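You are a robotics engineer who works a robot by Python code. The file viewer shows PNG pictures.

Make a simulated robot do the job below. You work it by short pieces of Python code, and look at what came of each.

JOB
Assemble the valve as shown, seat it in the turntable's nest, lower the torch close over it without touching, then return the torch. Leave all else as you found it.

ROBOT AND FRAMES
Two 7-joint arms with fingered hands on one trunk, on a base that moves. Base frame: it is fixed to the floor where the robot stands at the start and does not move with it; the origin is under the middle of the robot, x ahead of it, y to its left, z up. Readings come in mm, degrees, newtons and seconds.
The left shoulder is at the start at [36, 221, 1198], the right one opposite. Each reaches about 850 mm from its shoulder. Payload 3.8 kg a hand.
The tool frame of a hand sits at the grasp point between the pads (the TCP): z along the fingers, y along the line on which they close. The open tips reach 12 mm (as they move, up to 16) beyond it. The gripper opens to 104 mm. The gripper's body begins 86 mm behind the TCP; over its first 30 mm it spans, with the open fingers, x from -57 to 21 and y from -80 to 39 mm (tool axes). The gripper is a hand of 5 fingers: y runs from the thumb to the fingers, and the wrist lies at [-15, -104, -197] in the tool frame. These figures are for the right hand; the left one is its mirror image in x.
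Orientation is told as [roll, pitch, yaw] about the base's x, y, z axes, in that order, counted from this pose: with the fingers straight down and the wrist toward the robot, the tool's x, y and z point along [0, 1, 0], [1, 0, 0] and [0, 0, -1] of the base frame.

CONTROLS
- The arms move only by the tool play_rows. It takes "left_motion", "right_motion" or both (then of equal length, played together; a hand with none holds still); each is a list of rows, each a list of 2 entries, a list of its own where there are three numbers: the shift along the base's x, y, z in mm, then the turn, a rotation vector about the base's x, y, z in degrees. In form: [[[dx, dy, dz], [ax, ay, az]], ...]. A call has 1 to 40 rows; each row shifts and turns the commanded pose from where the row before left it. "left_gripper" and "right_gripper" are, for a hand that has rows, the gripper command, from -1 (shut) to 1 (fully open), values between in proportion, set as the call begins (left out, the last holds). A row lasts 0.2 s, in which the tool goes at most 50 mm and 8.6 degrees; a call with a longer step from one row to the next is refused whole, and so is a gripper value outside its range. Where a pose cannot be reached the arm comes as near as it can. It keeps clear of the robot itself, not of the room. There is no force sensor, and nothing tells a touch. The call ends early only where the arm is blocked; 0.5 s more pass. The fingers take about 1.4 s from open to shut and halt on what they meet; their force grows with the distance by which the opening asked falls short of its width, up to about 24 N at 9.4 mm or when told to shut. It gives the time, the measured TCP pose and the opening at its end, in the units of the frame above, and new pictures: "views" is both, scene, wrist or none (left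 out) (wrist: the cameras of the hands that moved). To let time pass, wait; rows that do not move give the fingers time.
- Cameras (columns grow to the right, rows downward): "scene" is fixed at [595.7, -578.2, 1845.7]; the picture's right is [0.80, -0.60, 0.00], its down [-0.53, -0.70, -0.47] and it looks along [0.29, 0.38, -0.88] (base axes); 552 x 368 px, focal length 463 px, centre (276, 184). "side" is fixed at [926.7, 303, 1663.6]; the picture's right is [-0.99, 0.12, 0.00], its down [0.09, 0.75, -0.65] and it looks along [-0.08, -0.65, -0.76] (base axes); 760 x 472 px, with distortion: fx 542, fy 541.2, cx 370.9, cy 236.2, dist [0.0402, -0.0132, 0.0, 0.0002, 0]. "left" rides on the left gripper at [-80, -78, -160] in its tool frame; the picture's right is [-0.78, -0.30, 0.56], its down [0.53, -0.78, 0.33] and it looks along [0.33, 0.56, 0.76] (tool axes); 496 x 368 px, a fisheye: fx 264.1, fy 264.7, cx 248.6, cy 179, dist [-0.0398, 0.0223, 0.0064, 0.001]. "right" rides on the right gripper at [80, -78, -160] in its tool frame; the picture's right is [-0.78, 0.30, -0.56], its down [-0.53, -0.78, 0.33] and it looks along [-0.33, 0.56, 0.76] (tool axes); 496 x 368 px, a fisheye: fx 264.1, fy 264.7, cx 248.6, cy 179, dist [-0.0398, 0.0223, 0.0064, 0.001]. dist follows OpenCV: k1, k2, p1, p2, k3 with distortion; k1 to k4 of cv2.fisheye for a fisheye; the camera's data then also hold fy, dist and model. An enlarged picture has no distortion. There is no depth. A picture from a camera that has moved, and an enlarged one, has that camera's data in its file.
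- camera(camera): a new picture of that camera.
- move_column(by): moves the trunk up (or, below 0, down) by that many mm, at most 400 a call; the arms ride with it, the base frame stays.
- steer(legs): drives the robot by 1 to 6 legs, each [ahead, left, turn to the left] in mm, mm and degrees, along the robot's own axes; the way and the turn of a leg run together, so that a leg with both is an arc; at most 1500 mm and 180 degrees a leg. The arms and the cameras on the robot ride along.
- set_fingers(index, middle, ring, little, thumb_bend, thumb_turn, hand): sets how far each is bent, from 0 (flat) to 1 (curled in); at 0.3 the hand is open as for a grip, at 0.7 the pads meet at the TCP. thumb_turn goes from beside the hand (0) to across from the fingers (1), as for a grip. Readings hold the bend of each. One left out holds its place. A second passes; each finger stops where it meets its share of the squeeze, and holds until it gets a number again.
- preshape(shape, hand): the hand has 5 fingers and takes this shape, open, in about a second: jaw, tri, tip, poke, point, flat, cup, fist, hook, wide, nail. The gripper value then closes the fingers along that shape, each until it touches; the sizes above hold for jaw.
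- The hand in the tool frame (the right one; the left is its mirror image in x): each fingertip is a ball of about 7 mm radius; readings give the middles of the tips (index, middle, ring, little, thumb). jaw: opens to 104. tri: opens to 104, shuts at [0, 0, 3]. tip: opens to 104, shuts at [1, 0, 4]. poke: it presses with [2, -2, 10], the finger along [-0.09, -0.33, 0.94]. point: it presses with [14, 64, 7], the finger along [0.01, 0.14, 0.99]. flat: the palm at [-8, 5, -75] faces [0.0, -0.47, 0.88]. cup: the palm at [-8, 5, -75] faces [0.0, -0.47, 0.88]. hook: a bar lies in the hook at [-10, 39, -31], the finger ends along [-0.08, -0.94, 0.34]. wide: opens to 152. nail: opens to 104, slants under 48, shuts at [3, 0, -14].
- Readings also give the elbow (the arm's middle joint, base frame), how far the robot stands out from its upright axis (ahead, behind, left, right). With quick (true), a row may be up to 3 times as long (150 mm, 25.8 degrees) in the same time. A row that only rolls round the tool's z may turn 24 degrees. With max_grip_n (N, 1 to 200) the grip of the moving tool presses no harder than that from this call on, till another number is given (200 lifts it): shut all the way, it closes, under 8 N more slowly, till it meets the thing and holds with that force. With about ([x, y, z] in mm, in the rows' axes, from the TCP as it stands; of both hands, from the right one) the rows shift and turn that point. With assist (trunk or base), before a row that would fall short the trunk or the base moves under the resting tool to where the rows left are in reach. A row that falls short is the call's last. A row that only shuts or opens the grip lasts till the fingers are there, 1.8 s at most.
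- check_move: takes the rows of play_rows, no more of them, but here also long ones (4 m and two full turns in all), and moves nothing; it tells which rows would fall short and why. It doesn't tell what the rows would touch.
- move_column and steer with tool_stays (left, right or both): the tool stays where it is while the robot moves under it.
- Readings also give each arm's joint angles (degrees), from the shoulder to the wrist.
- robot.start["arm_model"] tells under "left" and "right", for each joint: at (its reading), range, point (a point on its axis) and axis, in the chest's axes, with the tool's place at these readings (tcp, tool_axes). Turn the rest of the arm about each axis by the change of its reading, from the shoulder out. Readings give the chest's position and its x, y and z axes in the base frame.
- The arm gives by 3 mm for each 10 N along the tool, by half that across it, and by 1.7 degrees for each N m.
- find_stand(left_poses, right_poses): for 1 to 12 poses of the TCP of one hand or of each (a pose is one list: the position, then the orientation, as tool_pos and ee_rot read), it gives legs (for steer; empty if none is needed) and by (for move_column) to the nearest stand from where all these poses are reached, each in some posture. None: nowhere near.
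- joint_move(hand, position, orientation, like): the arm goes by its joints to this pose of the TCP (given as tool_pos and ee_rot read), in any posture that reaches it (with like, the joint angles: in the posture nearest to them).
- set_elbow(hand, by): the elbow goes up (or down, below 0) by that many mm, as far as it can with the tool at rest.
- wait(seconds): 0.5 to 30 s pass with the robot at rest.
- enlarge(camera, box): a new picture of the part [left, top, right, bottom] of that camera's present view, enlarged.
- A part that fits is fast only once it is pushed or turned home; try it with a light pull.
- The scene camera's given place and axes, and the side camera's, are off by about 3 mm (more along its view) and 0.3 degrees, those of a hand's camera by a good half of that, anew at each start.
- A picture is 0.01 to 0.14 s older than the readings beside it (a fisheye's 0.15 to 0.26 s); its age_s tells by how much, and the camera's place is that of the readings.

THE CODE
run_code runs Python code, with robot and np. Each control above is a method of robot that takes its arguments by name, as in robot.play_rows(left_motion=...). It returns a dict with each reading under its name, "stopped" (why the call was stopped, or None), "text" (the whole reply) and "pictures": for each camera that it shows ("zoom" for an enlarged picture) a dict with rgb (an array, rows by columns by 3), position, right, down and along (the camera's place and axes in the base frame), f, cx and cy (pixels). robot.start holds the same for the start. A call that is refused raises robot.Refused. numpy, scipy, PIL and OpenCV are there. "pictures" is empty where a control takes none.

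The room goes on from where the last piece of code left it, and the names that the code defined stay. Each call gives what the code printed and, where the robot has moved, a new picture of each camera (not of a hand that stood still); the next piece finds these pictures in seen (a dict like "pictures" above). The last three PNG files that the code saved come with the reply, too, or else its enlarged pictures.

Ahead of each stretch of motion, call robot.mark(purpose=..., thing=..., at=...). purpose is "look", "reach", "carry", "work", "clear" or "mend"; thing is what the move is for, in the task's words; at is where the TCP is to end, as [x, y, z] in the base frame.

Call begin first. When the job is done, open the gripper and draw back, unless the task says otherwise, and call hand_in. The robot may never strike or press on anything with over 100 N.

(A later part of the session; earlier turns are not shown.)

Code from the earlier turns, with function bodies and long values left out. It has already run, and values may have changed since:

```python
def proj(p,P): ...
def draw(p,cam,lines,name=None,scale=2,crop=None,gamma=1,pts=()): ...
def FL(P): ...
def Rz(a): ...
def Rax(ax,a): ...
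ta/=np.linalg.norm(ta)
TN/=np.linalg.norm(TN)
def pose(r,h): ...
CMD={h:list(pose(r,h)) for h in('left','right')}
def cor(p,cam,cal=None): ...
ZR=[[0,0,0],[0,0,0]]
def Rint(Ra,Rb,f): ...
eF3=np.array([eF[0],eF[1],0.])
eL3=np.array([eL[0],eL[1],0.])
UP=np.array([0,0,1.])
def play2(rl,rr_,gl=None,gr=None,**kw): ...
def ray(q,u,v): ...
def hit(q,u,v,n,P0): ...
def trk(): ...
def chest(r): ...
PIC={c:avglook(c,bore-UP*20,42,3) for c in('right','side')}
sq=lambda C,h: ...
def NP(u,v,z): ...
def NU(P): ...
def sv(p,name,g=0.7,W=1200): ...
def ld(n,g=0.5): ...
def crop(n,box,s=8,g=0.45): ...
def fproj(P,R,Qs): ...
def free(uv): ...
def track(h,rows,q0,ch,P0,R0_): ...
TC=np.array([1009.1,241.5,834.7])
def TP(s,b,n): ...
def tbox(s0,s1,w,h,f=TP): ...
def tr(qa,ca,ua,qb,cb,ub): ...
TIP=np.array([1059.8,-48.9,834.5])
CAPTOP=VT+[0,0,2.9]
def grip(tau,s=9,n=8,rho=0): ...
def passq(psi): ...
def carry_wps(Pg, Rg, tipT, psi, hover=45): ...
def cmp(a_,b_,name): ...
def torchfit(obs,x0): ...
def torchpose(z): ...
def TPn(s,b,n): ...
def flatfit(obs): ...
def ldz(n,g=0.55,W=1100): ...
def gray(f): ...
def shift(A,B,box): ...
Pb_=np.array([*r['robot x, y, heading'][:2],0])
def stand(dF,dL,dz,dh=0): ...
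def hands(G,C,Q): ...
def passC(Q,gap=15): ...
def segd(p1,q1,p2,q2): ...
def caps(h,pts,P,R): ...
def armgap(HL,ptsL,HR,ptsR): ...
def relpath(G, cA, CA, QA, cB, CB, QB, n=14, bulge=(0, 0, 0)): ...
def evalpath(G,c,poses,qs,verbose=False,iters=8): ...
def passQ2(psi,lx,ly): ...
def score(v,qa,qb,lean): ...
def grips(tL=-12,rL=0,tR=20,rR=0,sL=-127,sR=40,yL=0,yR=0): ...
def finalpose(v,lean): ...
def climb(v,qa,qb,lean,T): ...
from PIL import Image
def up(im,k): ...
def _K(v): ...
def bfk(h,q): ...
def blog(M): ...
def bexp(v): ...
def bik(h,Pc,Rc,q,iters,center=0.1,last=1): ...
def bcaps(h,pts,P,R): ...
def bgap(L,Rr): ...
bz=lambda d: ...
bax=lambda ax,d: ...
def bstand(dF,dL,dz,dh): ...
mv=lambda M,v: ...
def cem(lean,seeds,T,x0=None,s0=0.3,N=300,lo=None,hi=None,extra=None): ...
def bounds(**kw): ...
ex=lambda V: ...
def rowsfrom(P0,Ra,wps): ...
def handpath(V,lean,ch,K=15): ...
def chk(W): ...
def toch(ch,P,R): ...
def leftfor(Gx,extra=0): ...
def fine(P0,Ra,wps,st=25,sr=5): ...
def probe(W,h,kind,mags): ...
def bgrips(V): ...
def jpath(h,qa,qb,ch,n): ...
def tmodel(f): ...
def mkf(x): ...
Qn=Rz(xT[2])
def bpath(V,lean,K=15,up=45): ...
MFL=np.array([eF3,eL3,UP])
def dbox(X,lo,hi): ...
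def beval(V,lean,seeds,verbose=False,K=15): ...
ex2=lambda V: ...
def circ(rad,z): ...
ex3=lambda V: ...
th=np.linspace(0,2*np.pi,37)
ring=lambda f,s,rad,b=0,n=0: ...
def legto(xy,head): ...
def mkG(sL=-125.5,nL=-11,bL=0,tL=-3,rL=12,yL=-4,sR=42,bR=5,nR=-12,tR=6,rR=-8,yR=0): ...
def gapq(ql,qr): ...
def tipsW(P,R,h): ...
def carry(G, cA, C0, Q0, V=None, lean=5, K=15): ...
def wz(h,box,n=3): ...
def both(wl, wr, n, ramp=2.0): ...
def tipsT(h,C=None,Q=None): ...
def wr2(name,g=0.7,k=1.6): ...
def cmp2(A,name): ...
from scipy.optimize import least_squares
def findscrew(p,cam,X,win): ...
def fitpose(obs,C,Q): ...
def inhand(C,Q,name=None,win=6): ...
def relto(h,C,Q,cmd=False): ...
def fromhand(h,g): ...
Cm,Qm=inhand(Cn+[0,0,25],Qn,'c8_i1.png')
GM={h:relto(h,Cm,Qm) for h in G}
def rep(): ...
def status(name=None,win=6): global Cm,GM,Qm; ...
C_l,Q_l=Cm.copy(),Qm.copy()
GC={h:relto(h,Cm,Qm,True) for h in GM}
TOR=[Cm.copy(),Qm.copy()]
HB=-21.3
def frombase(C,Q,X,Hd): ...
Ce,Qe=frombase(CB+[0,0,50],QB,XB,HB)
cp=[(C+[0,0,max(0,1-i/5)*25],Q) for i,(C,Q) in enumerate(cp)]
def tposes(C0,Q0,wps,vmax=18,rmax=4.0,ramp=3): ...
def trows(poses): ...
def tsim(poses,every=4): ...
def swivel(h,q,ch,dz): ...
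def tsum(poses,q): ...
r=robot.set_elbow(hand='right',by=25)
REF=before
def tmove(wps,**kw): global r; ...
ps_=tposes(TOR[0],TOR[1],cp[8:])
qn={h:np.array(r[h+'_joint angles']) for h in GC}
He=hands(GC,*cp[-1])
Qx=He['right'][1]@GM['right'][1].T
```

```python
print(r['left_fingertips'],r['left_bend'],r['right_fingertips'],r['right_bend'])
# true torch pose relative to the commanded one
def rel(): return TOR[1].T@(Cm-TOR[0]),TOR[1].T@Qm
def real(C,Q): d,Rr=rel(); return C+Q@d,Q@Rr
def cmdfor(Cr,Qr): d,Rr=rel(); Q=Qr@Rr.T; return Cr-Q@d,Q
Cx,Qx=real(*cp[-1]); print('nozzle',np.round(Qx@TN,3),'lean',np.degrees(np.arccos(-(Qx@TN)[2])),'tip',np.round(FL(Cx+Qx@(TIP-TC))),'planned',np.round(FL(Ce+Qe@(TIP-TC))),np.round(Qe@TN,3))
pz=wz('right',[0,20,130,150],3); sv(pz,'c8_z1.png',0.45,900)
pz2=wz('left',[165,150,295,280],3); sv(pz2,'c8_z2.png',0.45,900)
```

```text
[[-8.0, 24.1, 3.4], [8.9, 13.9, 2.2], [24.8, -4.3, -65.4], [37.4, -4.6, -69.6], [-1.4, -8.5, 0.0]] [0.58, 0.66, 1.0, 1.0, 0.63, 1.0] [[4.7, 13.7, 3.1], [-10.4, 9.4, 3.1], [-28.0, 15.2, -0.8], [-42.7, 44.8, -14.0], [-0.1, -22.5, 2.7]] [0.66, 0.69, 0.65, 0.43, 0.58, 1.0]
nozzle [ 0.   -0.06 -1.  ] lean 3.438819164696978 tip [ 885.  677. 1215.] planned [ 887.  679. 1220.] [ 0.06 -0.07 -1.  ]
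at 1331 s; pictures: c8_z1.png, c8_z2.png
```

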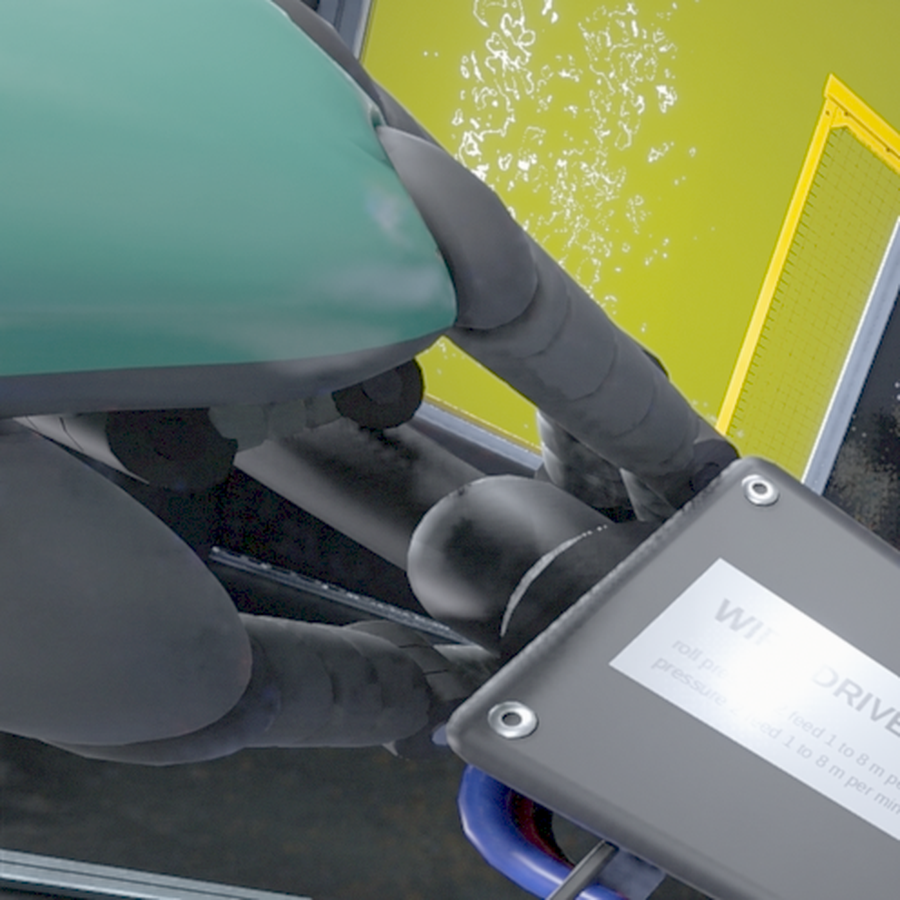

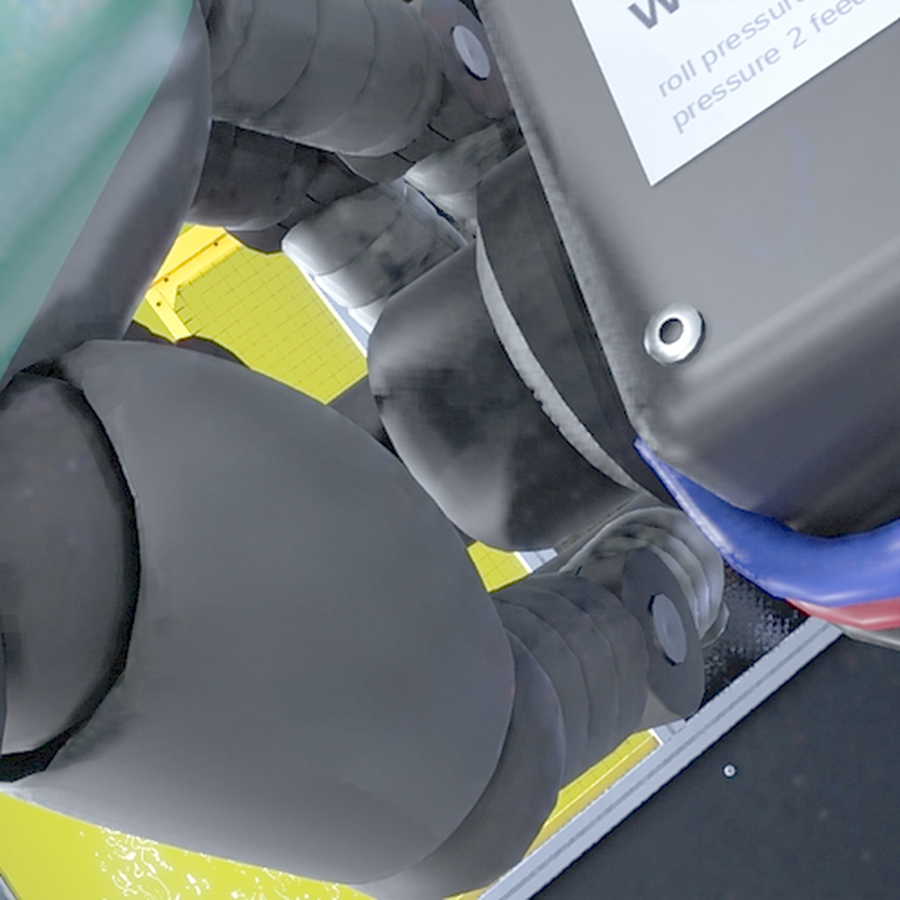

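```python
def tmove2(wps,dG=None,**kw):
    # as tmove, with a gradual shift of a hand's place on the torch
    global r,GC
    poses=tposes(TOR[0],TOR[1],wps,**kw); n=len(poses); W={h:[] for h in GC}
    for i,(C,Q) in enumerate(poses):
        Gi={h:(GC[h][0]+(dG or {}).get(h,0)*min(1,(i+1)/(0.6*n)),GC[h][1]) for h in GC}; H=hands(Gi,C,Q)
        for h in H: W[h].append(H[h])
    rows={h:rowsfrom(*CMD[h],W[h]) for h in GC}; print('rows',n)
    c=robot.check_move(left_motion=rows['left'],right_motion=rows['right'])['text']
    if 'every row is in reach' not in c: print(c); return False
    r=play2(rows['left'],rows['right']); TOR[0],TOR[1]=poses[-1]; GC=Gi
    if r['stopped'] or 'short' in r['text']: print(r['text'])
    print(r['left_joint angles'],r['right_joint angles']); return True
tmove2(cp[12:],{'left':4*ta},vmax=16,rmax=3.5); status(); wr2('c8_w7.png'); cmp2(REF,'c8_c7.png')
```

```text
rows 13
left cmd [1058.6  151.6 1607.8] [  83.3   36.2 -105.2] read [1062.6, 148.4, 1608.6] [83.8, 36.5, -105.5] gap 21.6
right cmd [1070.5  238.1 1466.4] [104.9  30.6 -80.8] read [1074.0, 239.6, 1465.3] [104.7, 30.6, -81.0] gap 20.2
t 1334.1 stopped None
[112.0, -4.3, -57.2, 38.7, 78.4, -61.5, -116.6] [110.8, 3.1, -105.2, 70.4, -148.0, 93.0, 38.8]
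fit n 11 res [1.  0.3 0.4 0.7 0.9 0.3 0.4 0.3 0.2 0.5 0.5]
left in torch [-133.    -8.6  -21.8] moved [-7. -7. -8.] turned [-11.3   0.3  -0.2] tips [[-124.1, 13.9, -23.7], [-141.2, 5.9, -23.2], [-130.9, -18.1, -23.7]]
right in torch [ 37.1  -2.9 -19.4] moved [-4.  -9.4 -5.9] turned [-11.3  -0.4   0.2] tips [[31.0, 7.2, -26.2], [47.3, 1.5, -25.8], [39.0, -21.8, -14.3]]
C [ 892.  598. 1495.] tip [ 866.5  676.6 1212.2] nozzle [-0.04 -0.06 -1.  ] g [ 0.82  0.56 -0.05] armgap (32, (4, 4)) elbows [ 467.  652. 1512.] [ 631.  308. 1483.]
at 1334 s; pictures: scene, right, left, side, c8_w7.png, c8_c7.png
```

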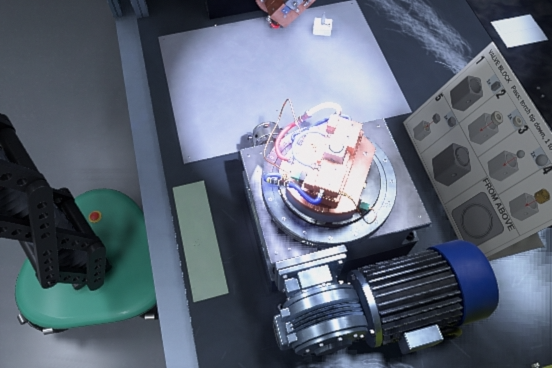

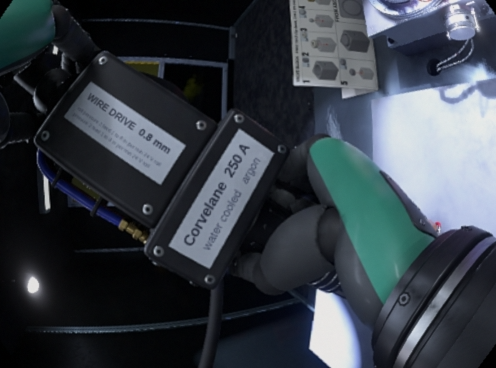

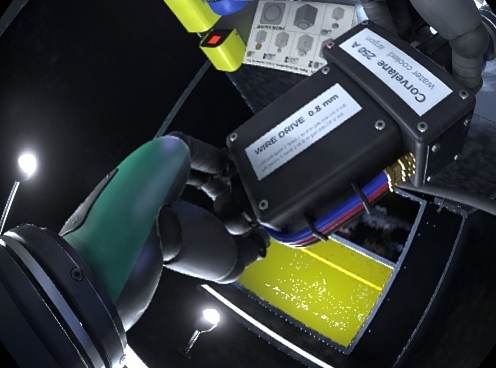

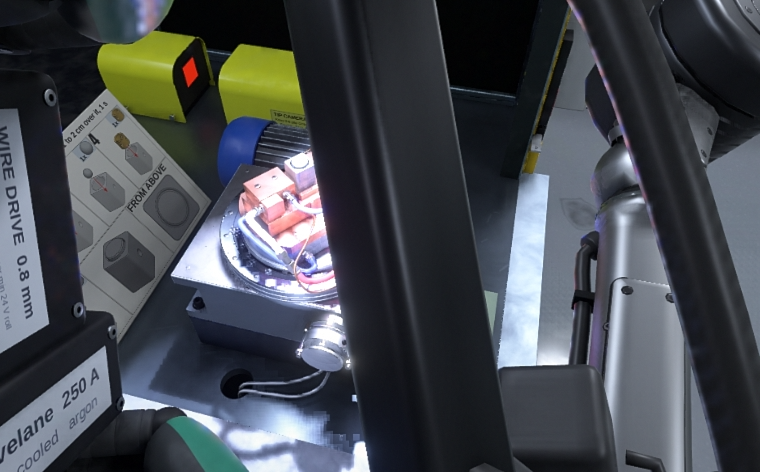

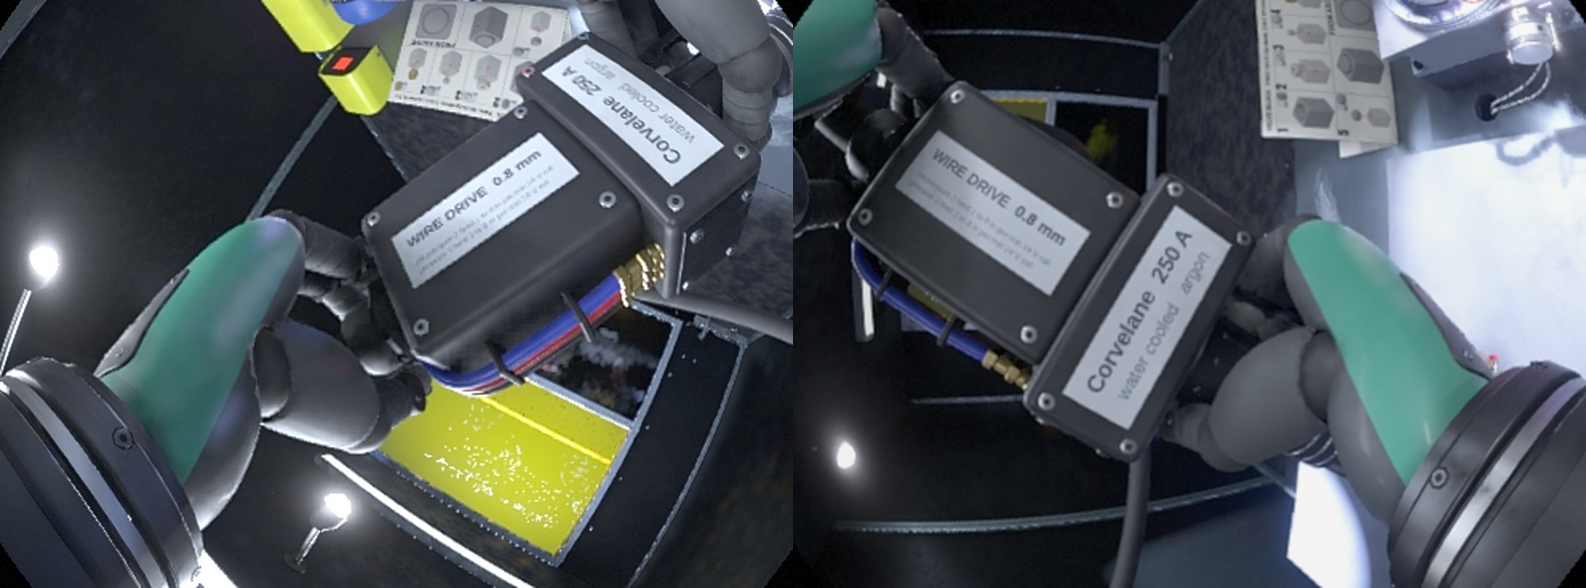

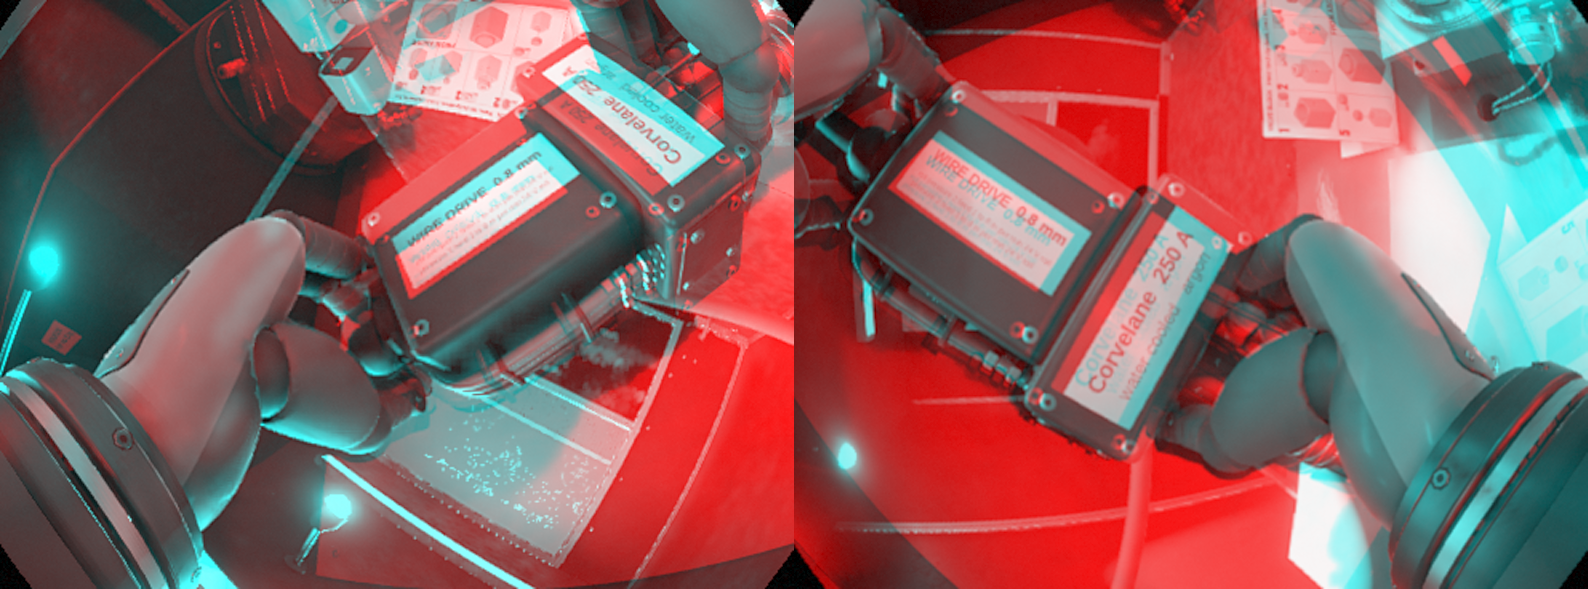

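```python
x,y,hd=r['robot x, y, heading']; Tn_=Cm+Qm@(TIP-TC); relT=Rz(-hd)@(Tn_-[x,y,0]); Xneed=CAPTOP-Rz(HB)@relT; print('need dF,dL',np.round(FL(Xneed-Pb_),1))
XB2=Pb_+14*eF3+(FL(Xneed-Pb_)[1])*eL3; leg=legto(XB2,HB); print(leg)
XA_act=np.array([x,y,hd]); POSE_A=dict(cp=cp,C_l=C_l,Q_l=Q_l)
def ride(old):
    x,y,hd=r['robot x, y, heading']; Rr=Rz(hd-old[2]); f=lambda P:np.array([x,y,0])+Rr@(P-np.array([old[0],old[1],0]))
    for h in CMD: CMD[h]=[f(CMD[h][0]),Rr@CMD[h][1]]
    TOR[0],TOR[1]=f(TOR[0]),Rr@TOR[1]
robot.mark(purpose='carry',thing='torch',at=(np.array([XB2[0],XB2[1],0])+Rz(HB-hd)@(CMD['right'][0]-[x,y,0])).tolist())
r=robot.steer(legs=[leg]); ride(XA_act); rep(); print({h:np.round(pose(r,h)[0]-CMD[h][0],1) for h in GC}); status(); wr2('c8_w8.png')
```

```text
need dF,dL [  32.3 -135.4  -57.3]
[-31.178614578134454, -349.32862910028354, -22.0]
stopped None; clock 1337.8; robot x, y, heading [315.4, -80.3, -21.3]; left_tool_pos [880.6, -423.9, 1608.0]; left_ee_rot [84.1, 36.4, -127.6]; left_joint angles [111.7, -3.6, -57.1, 39.9, 78.3, -61.3, -116.3]; left_finger_gap 21.4; right_tool_pos [926.3, -347.5, 1466.0]; right_ee_rot [104.6, 30.1, -103.2]; right_joint angles [110.7, 3.1, -105.5, 70.2, -148.1, 92.9, 38.5]; right_finger_gap 20.2; chest position [289.9, -72.1, 1387.4]; chest axes [[0.9306, -0.366, -0.0029], [0.366, 0.9306, 0.0007], [0.0024, -0.0017, 1.0]]; trunk travel left (down, up) [-458.0, -1.0]; 
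{'left': array([ 1.7, -7.5,  0.2]), 'right': array([ 4. , -6.9, -0.4])}
fit n 11 res [0.9 1.2 1.5 1.3 2.7 1.3 1.  1.  1.2 2.  0.3]
left in torch [-132.    -3.7  -24.7] moved [ -6.1  -2.  -10.9] turned [-9.9 -0.1 -1.5] tips [[-123.9, 17.9, -26.1], [-139.9, 10.1, -25.5], [-130.1, -13.1, -26.8]]
right in torch [ 35.5  -0.5 -22.6] moved [-5.6 -7.  -9.1] turned [-9.9 -1.  -0.7] tips [[30.0, 9.2, -27.5], [45.8, 2.5, -27.3], [35.8, -19.5, -17.5]]
C [ 963.    9. 1496.] tip [ 973.6   84.3 1211. ] nozzle [-0.04 -0.07 -1.  ] g [ 0.84  0.55 -0.02] armgap (33, (4, 4)) elbows [ 592.  224. 1510.] [ 611. -163. 1481.]
at 1340 s; pictures: scene, right, left, side, c8_w8.png
```

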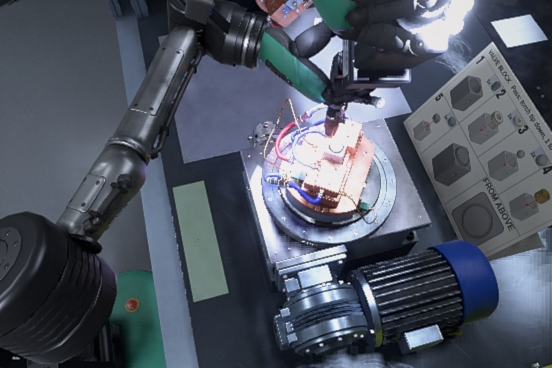

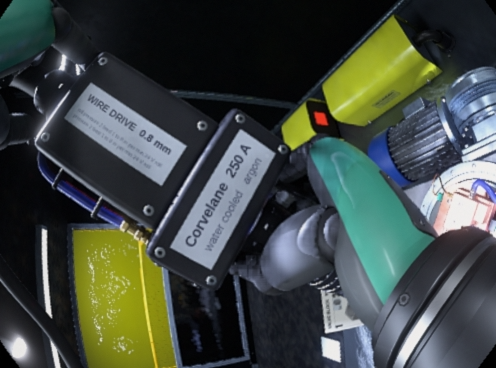

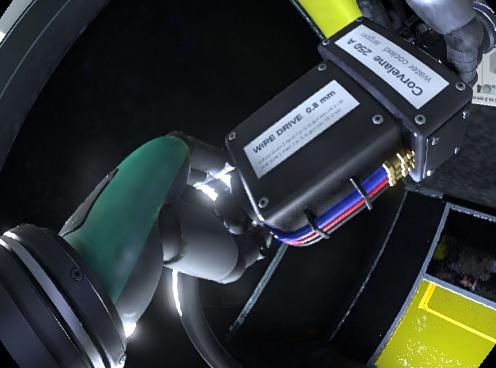

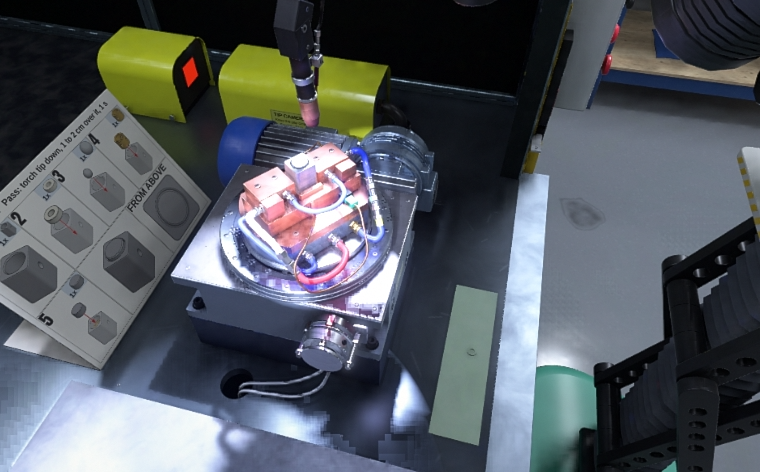

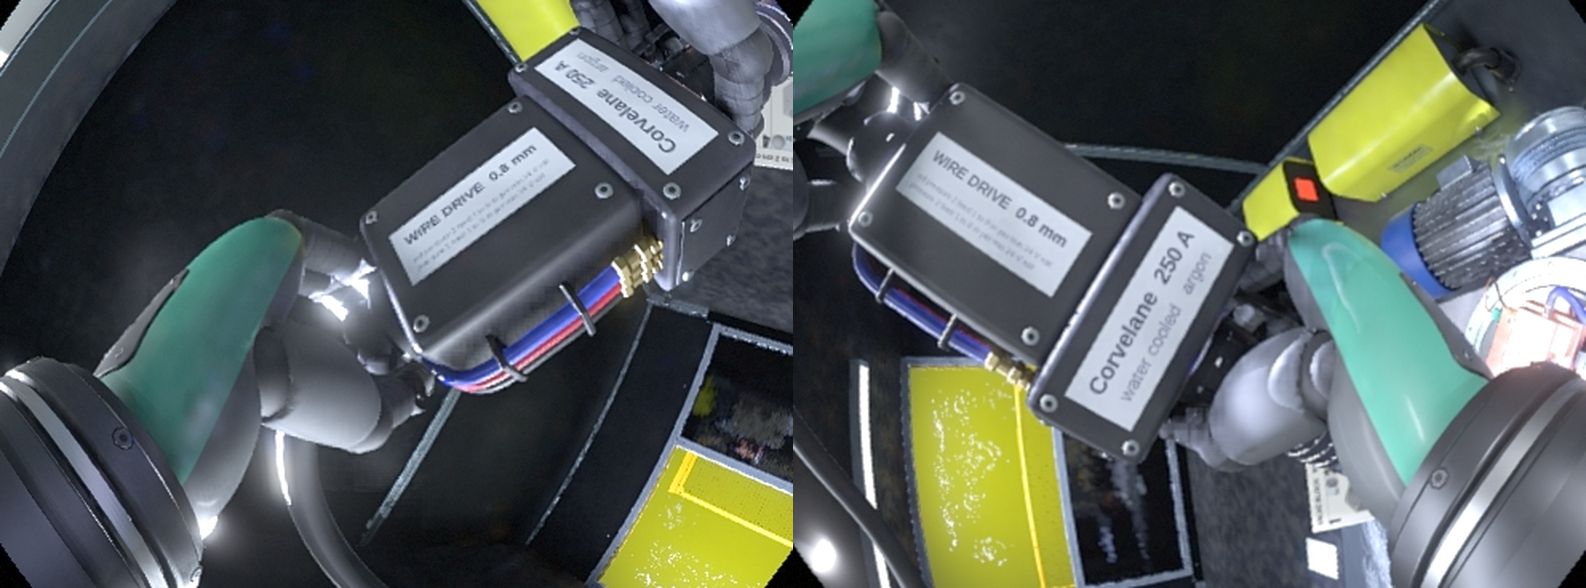

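```python
def tipviews(tag,half=0,n=4,bs=(262,98,342,190),bc=(305,105,375,175)):
    global PS,PC
    PS=wz('side',list(bs),n); PC=wz('scene',list(bc),n); T_=Cm+Qm@(TIP-TC)
    for p,c in((PS,'side'),(PC,'scene')):
        k=1200/p['rgb'].shape[1]; draw(p,c,[],f'c8_{tag}_{c}.png',scale=k,gamma=1.0,pts=[CAPTOP]); print(c,'k',round(k,3),'tip pred',np.round(proj(cor(p,c),T_)[0]*k),'cap',np.round(proj(cor(p,c),CAPTOP)[0]*k))
tipviews('t1')
```

```text
side k 1.579 tip pred [657. 236.] cap [576. 508.]
scene k 2.174 tip pred [506. 313.] cap [558. 458.]
at 1340 s; pictures: c8_t1_side.png, c8_t1_scene.png
```

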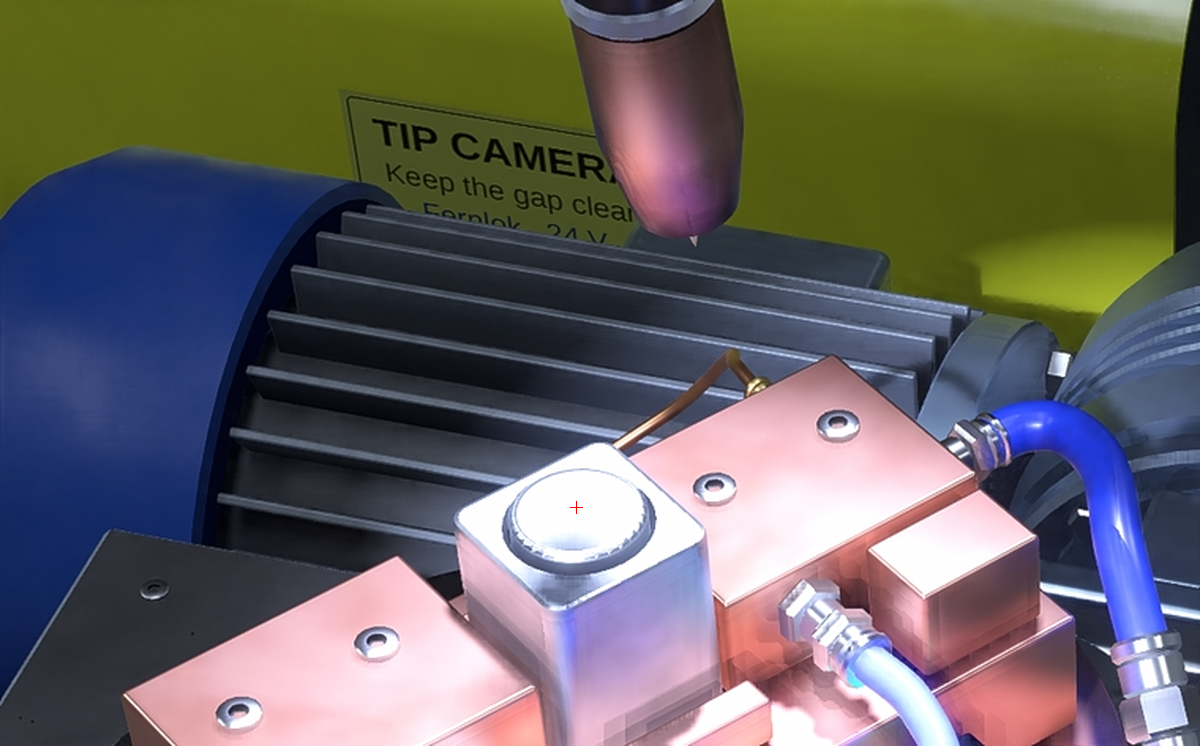

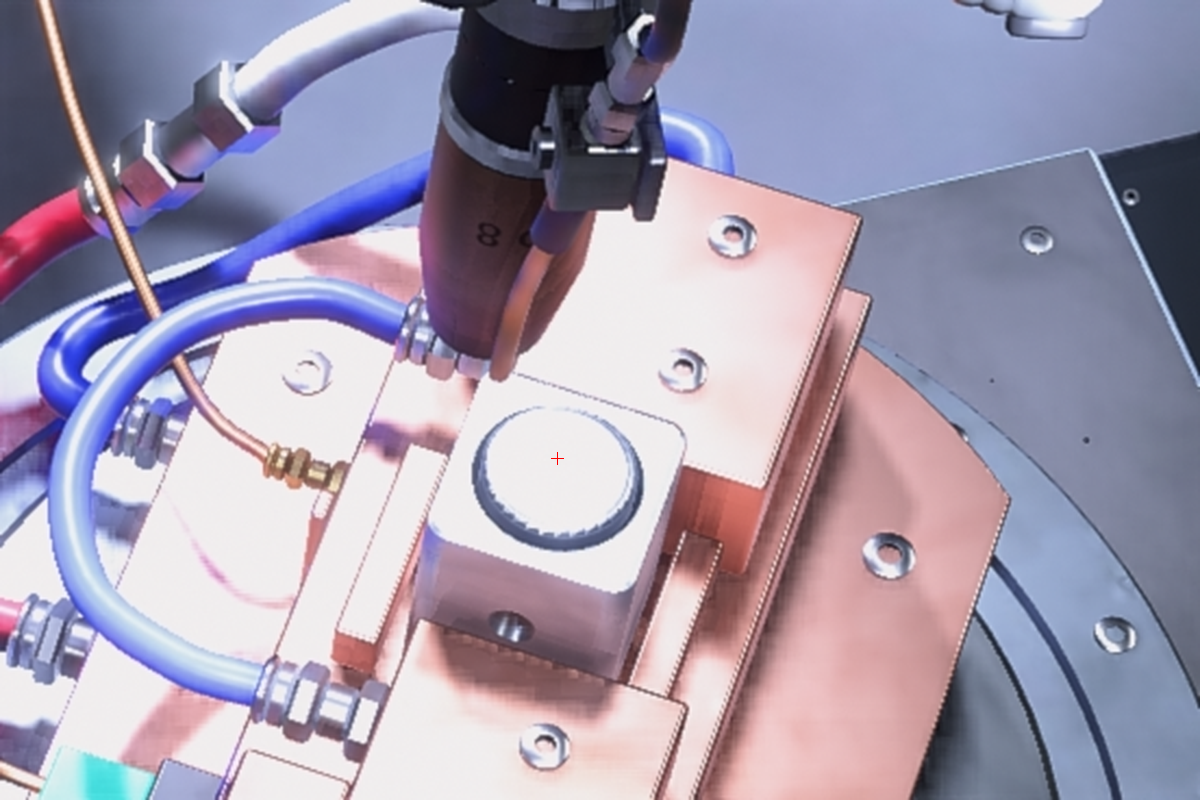

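```python
qt=cor(PIC['tt'],'side'); kt=1000/PIC['tt']['rgb'].shape[1]; H_=lambda u,v: hit(qt,u/kt,v/kt,UP,np.array([0,0,834.6]))
T0=H_(481,361); ax=Qn@TN
for nm,p1,p2 in(('end',(472,408),(529,362)),('taper',(494,466),(580,403)),('copper top',(563,547),(639,477)),('ring top',(572,570),(657,497))):
    a1,a2=H_(*p1),H_(*p2); c=(a1+a2)/2-T0; print(nm,'back',round(-c@ax,1),'off',round(np.cross(ax,c)[2],1),'dia',round(np.linalg.norm(a1-a2),1))
def nozzle(T,d,prof):
    e1=np.cross(d,[1,0,0]); e1/=np.linalg.norm(e1); e2=np.cross(d,e1)
    return [np.array([T-d*s+rad*(np.cos(t)*e1+np.sin(t)*e2) for t in th]) for s,rad in prof]+[np.array([T,T-d*70])]
```

```text
end back 8.2 off -0.2 dia 16.5
taper back 24.3 off 0.1 dia 23.9
copper top back 50.0 off -0.6 dia 22.7
ring top back 56.3 off -0.0 dia 24.6
at 1340 s; pictures: none, as the robot has not moved
```

```python
PROF=[(8.2,8.1),(24.3,11.9),(50,11.5),(56.3,12.2)]
def nozfit(obs,T,d):
    def res(z):
        T_=T+z[:3]; d_=d+np.array([z[3],z[4],0]); d_/=np.linalg.norm(d_); out=[]
        for p,c,uv,kind in obs:
            k=1200/p['rgb'].shape[1]; o_,w=ray(cor(p,c),uv[0]/k,uv[1]/k); w=w/np.linalg.norm(w)
            if kind=='tip': out+=list(2*np.cross(T_-o_,w))
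            elif kind=='sil': n=np.cross(w,d_); out.append(abs((T_-o_)@n)/np.linalg.norm(n)-11.7)
            else:
                s,rad=PROF[kind]; cc=T_-d_*s; X=o_+w*((cc-o_)@d_)/(w@d_); out.append((np.linalg.norm(X-cc)-rad)*0.7)
        return np.array(out+[z[3]*15,z[4]*15])
    s=least_squares(res,np.zeros(5)); d_=d+np.array([s.x[3],s.x[4],0]); return T+s.x[:3],d_/np.linalg.norm(d_),np.round(s.fun,1)
def shownoz(tag,T,d):
    ims=[]
    for p,c in((PS,'side'),(PC,'scene')):
        k=1200/p['rgb'].shape[1]; im=draw(p,c,nozzle(T,d,PROF)+[np.array([CAPTOP+[13.5*np.cos(t),13.5*np.sin(t),0] for t in th])],scale=k,pts=[CAPTOP]); ims.append(im[:740,250:950])
    Image.fromarray(np.hstack(ims)).save(f'c8_{tag}.png')
obs=[(PS,'side',(695,246),'tip'),(PS,'side',(583,75),'sil'),(PS,'side',(734,60),'sil'),(PS,'side',(595,128),'sil'),(PS,'side',(743,115),'sil'),(PS,'side',(680,238),0),(PS,'side',(630,43),2),
     (PC,'scene',(421,235),'sil'),(PC,'scene',(432,160),'sil'),(PC,'scene',(593,235),'sil'),(PC,'scene',(470,358),0),(PC,'scene',(500,174),2)]
Tw=Cm+Qm@(TIP-TC); Tv,dv,e=nozfit(obs,Tw+[-8,2,0],Qm@TN); print('tip',np.round(Tv,1),'FL rel cap',np.round(FL(Tv-CAPTOP),1),'by hands',np.round(FL(Tw-CAPTOP),1),'dir',np.round(MFL@dv,3),e); shownoz('n1',Tv,dv)
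```

```text
tip [ 928.4 -286.9 1207.8] FL rel cap [-22.4 -10.8  52.9] by hands [-17.1  -7.5  56.1] dir [-0.07 -0.06 -1.  ] [ 0.3  0.  -0.   0.1  0.4  0.1  0.2 -0.2 -0.1 -0.4  0.3  0.3  0.1 -0.5 -0.4  0.3]
at 1340 s; pictures: c8_n1.png
```

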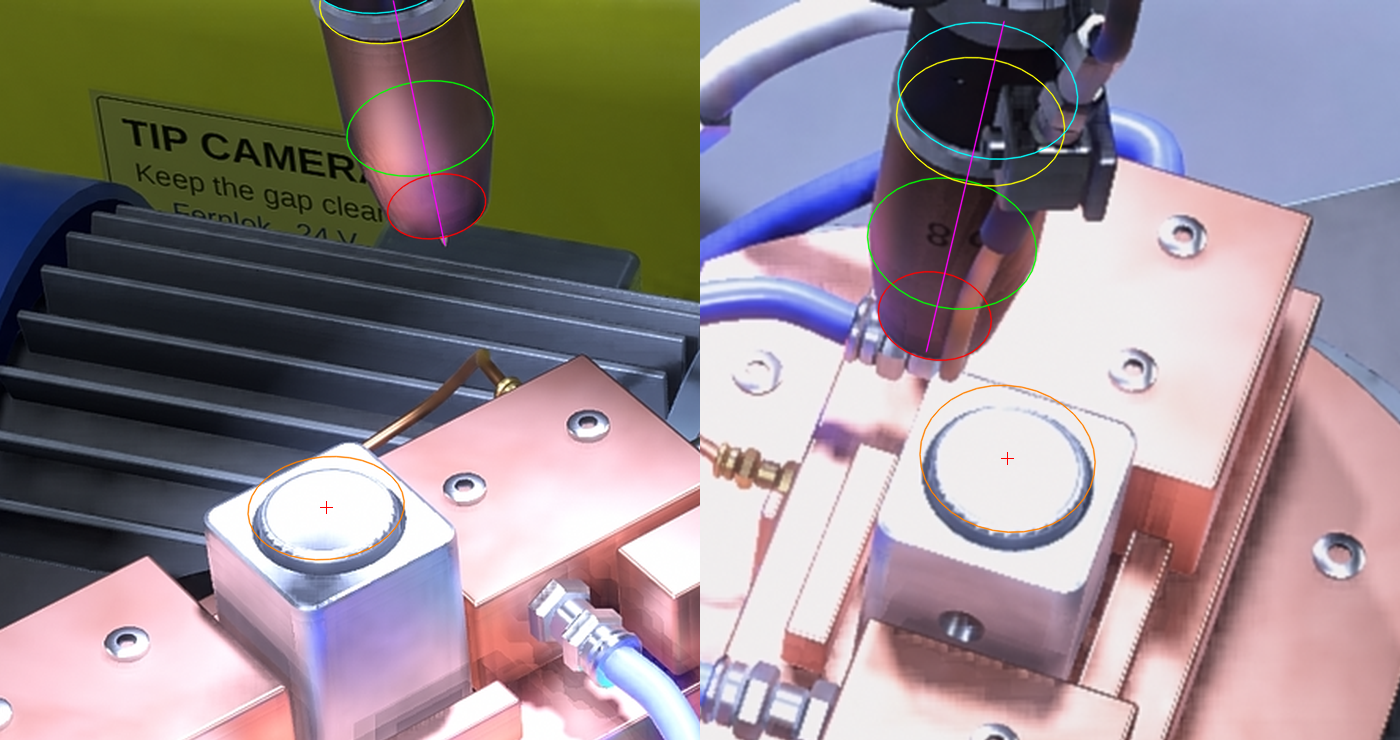

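```python
ks=1200/PS['rgb'].shape[1]; kc=1200/PC['rgb'].shape[1]
cap=tr(PS,'side',(578/ks,512/ks),PC,'scene',(557.5/kc,468/kc)); print(cap,CAPTOP)
CAP=np.array(cap[0] if isinstance(cap,tuple) else cap,float)
def tiptarget(Tnow,Tgoal,rot):
    # commanded torch pose that takes the measured tip to Tgoal, turned by rot about the tip
    return Tgoal+rot@(TOR[0]-Tnow),rot@TOR[1]
rot=Rax(eL3,-3.2)@Rax(eF3,1.0); print('new dir',np.round(MFL@rot@dv,3))
goal=CAP+[0,0,17]; C1,Q1=tiptarget(Tv,goal,rot); Cmid,Qmid=tiptarget(Tv,(Tv*0.3+goal*0.7)*[1,1,0]+[0,0,Tv[2]*0.6+goal[2]*0.4],Rint(np.eye(3),rot,0.7))
print(np.round(FL(C1-TOR[0]),1)); tsim(tposes(TOR[0],TOR[1],[(Cmid,Qmid),(C1,Q1)],vmax=5,rmax=0.8),20)
```

```text
(array([ 952.96, -285.97, 1153.24]), np.float64(0.1410425743440404)) [ 953.2 -285.3 1154.9]
new dir [-0.01 -0.04 -1.  ]
[  6.    4.9 -39.4]
0 tip [ 990   89 1219]  l e0 m21 [ 111   -2  -58   43   78  -62 -114] r e0 m16 [ 111    3 -105   71 -148   93   39] (34, (4, 4)) door 599 obst 59
11 tip [1011   99 1184]  l e0 m28 [ 104    5  -61   58   73  -58 -108] r e0 m12 [ 107    1 -108   69 -152   92   46] (34, (4, 4)) door 565 obst 24
at 1340 s; pictures: none, as the robot has not moved
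```

```python
robot.mark(purpose='work',thing='torch',at=hands(GC,C1,Q1)['right'][0].tolist())
tmove2([(Cmid,Qmid),(C1,Q1)],vmax=5,rmax=0.8); status()
Tp,dp_=goal,rot@dv
tipviews('t2',bs=(268,118,336,186),bc=(312,115,368,165))
```

```text
rows 12
left cmd [ 880.2 -413.6 1567.3] [  86.9   37.9 -125. ] read [882.4, -419.5, 1568.1] [88.4, 38.0, -125.3] gap 20.9
right cmd [ 931.8 -338.4 1428.3] [ 108.8   31.  -100.8] read [935.7, -343.6, 1427.6] [108.7, 30.0, -100.7] gap 19.5
t 1342.9 stopped None
[106.0, 4.7, -64.0, 56.2, 76.4, -55.2, -110.0] [108.5, 0.6, -111.5, 68.7, -149.8, 90.8, 46.7]
fit n 11 res [1.6 0.8 1.  1.7 1.6 0.5 1.1 1.  0.6 0.6 0.1]
left in torch [-129.9   -7.7  -23.7] moved [-4.  -6.  -9.9] turned [-11.2   0.3  -0.9] tips [[-122.0, 13.9, -25.6], [-138.8, 4.4, -23.8], [-127.4, -17.0, -24.3]]
right in torch [ 38.3  -2.7 -20.3] moved [-2.9 -9.2 -6.8] turned [-11.6  -1.2   0.1] tips [[32.7, 6.8, -25.5], [47.8, 1.2, -25.8], [39.4, -21.6, -14.5]]
C [ 970.   12. 1457.] tip [ 996.1   94.1 1174.8] nozzle [ 0.01 -0.05 -1.  ] g [0.82 0.58 0.02] armgap (34, (4, 4)) elbows [ 607.  263. 1479.] [ 617. -150. 1468.]
side k 1.579 tip pred [506. 352.] cap [568. 468.]
scene k 2.174 tip pred [602. 353.] cap [541. 481.]
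at 1343 s; pictures: scene, right, left, side, c8_t2_side.png, c8_t2_scene.png
```

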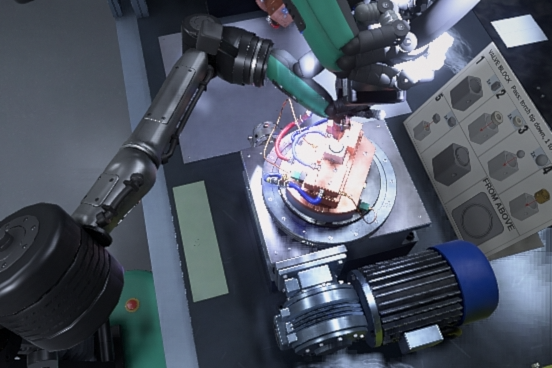

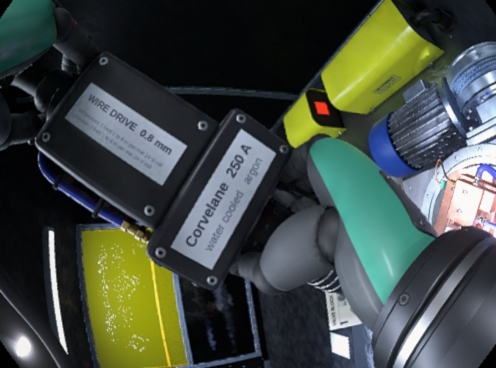

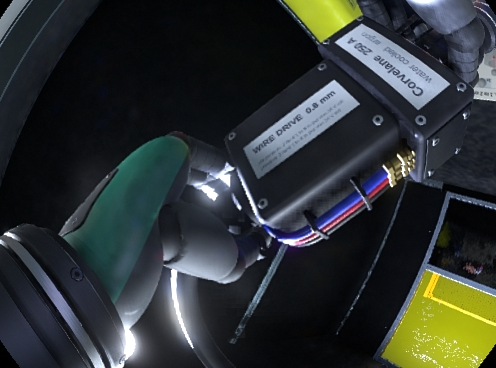

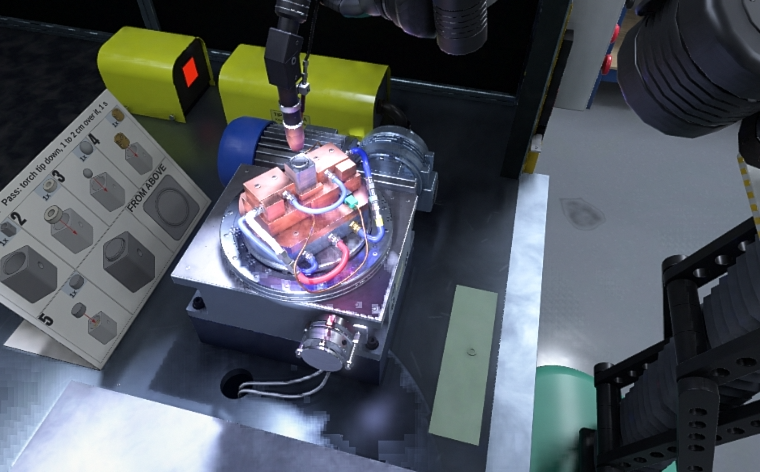

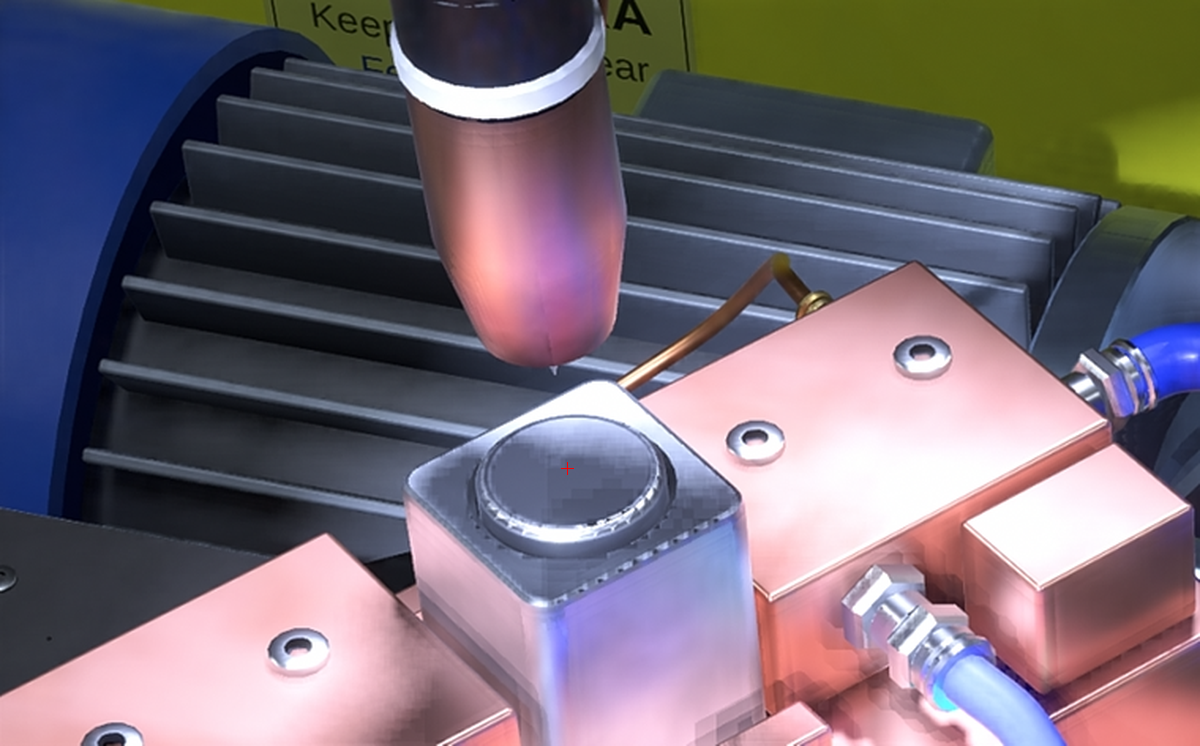

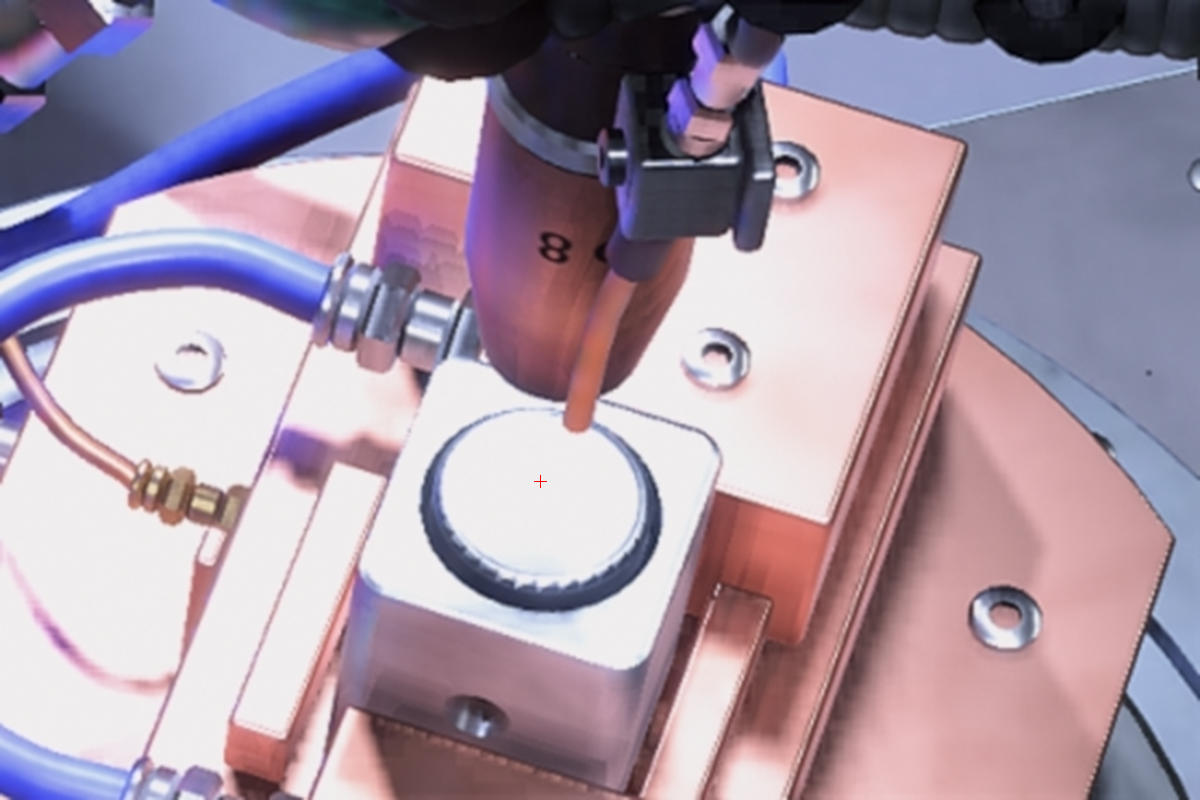

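```python
obs=[(PS,'side',(555,377),'tip'),(PS,'side',(417,150),'sil'),(PS,'side',(615,140),'sil'),(PS,'side',(429,215),'sil'),(PS,'side',(625,200),'sil'),(PS,'side',(540,366),0),(PS,'side',(490,122),2),
     (PC,'scene',(467,240),'sil'),(PC,'scene',(478,155),'sil'),(PC,'scene',(695,238),'sil'),(PC,'scene',(555,401),0),(PC,'scene',(570,173),2)]
Tv,dv,e=nozfit(obs,Tp,dp_); ks=1200/PS['rgb'].shape[1]; kc=1200/PC['rgb'].shape[1]
cap=tr(PS,'side',(571/ks,472/ks),PC,'scene',(540/kc,493/kc)); CAP=cap[0]; print('cap',cap)
print('tip',np.round(Tv,1),'FL rel cap',np.round(FL(Tv-CAP),1),'dir',np.round(MFL@dv,3),'lean',round(np.degrees(np.arccos(-dv[2])),1),e); shownoz('n2',Tv,dv)
```

```text
cap (array([ 952.85, -285.88, 1153.66]), np.float64(0.12002034093953198))
tip [ 953.2 -283.4 1171.9] FL rel cap [-0.6  2.5 18.2] dir [-0.02 -0.03 -1.  ] lean 2.2 [ 0.4 -0.   0.1  0.1  0.3  0.1  0.3 -0.5 -0.  -0.3  0.2  0.2  0.1 -0.4 -0.   0.2]
at 1343 s; pictures: c8_n2.png
```

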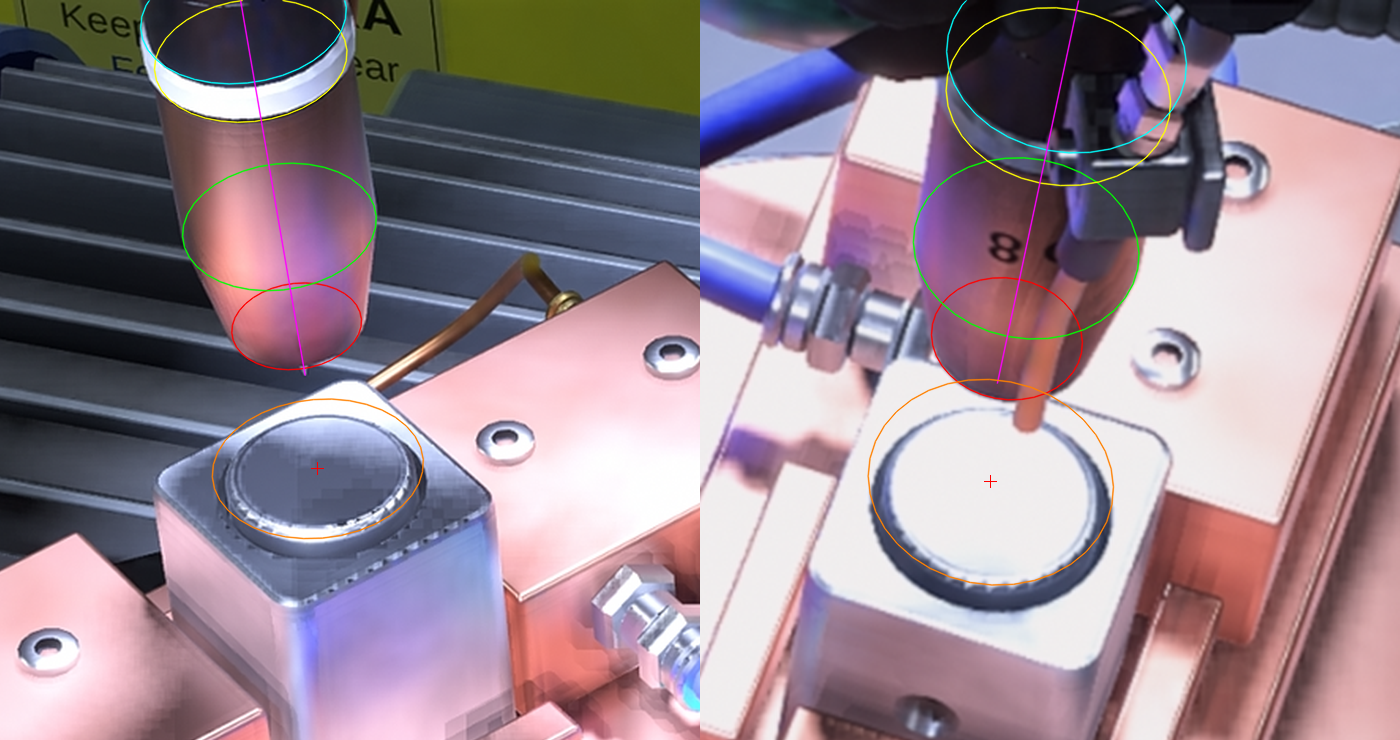

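```python
goal=CAP+[0,0,14]; d=goal-Tv; print(np.round(d,1))
def tshift(d,n=3,hold=0):
    global r
    rows=[[(np.array(d)/n).tolist(),[0,0,0]]]*n+[ZR]*hold; r=play2(rows,rows); TOR[0]=TOR[0]+d
robot.mark(purpose='work',thing='torch',at=(CMD['right'][0]+d).tolist())
tshift(d,3,8); Tp=goal
tipviews('t3',bs=(268,118,336,186),bc=(312,115,368,165))
```

```text
[-0.4 -2.5 -4.2]
left cmd [ 879.8 -416.1 1563.1] [  86.9   37.9 -125. ] read [882.5, -421.5, 1564.8] [88.4, 38.0, -125.3] gap 20.9
right cmd [ 931.4 -341.  1424. ] [ 108.8   31.  -100.8] read [936.0, -347.2, 1423.8] [108.7, 30.0, -100.7] gap 19.6
t 1345.3 stopped None
side k 1.579 tip pred [506. 352.] cap [568. 468.]
scene k 2.174 tip pred [602. 353.] cap [541. 481.]
at 1345 s; pictures: scene, right, left, side, c8_t3_side.png, c8_t3_scene.png
```

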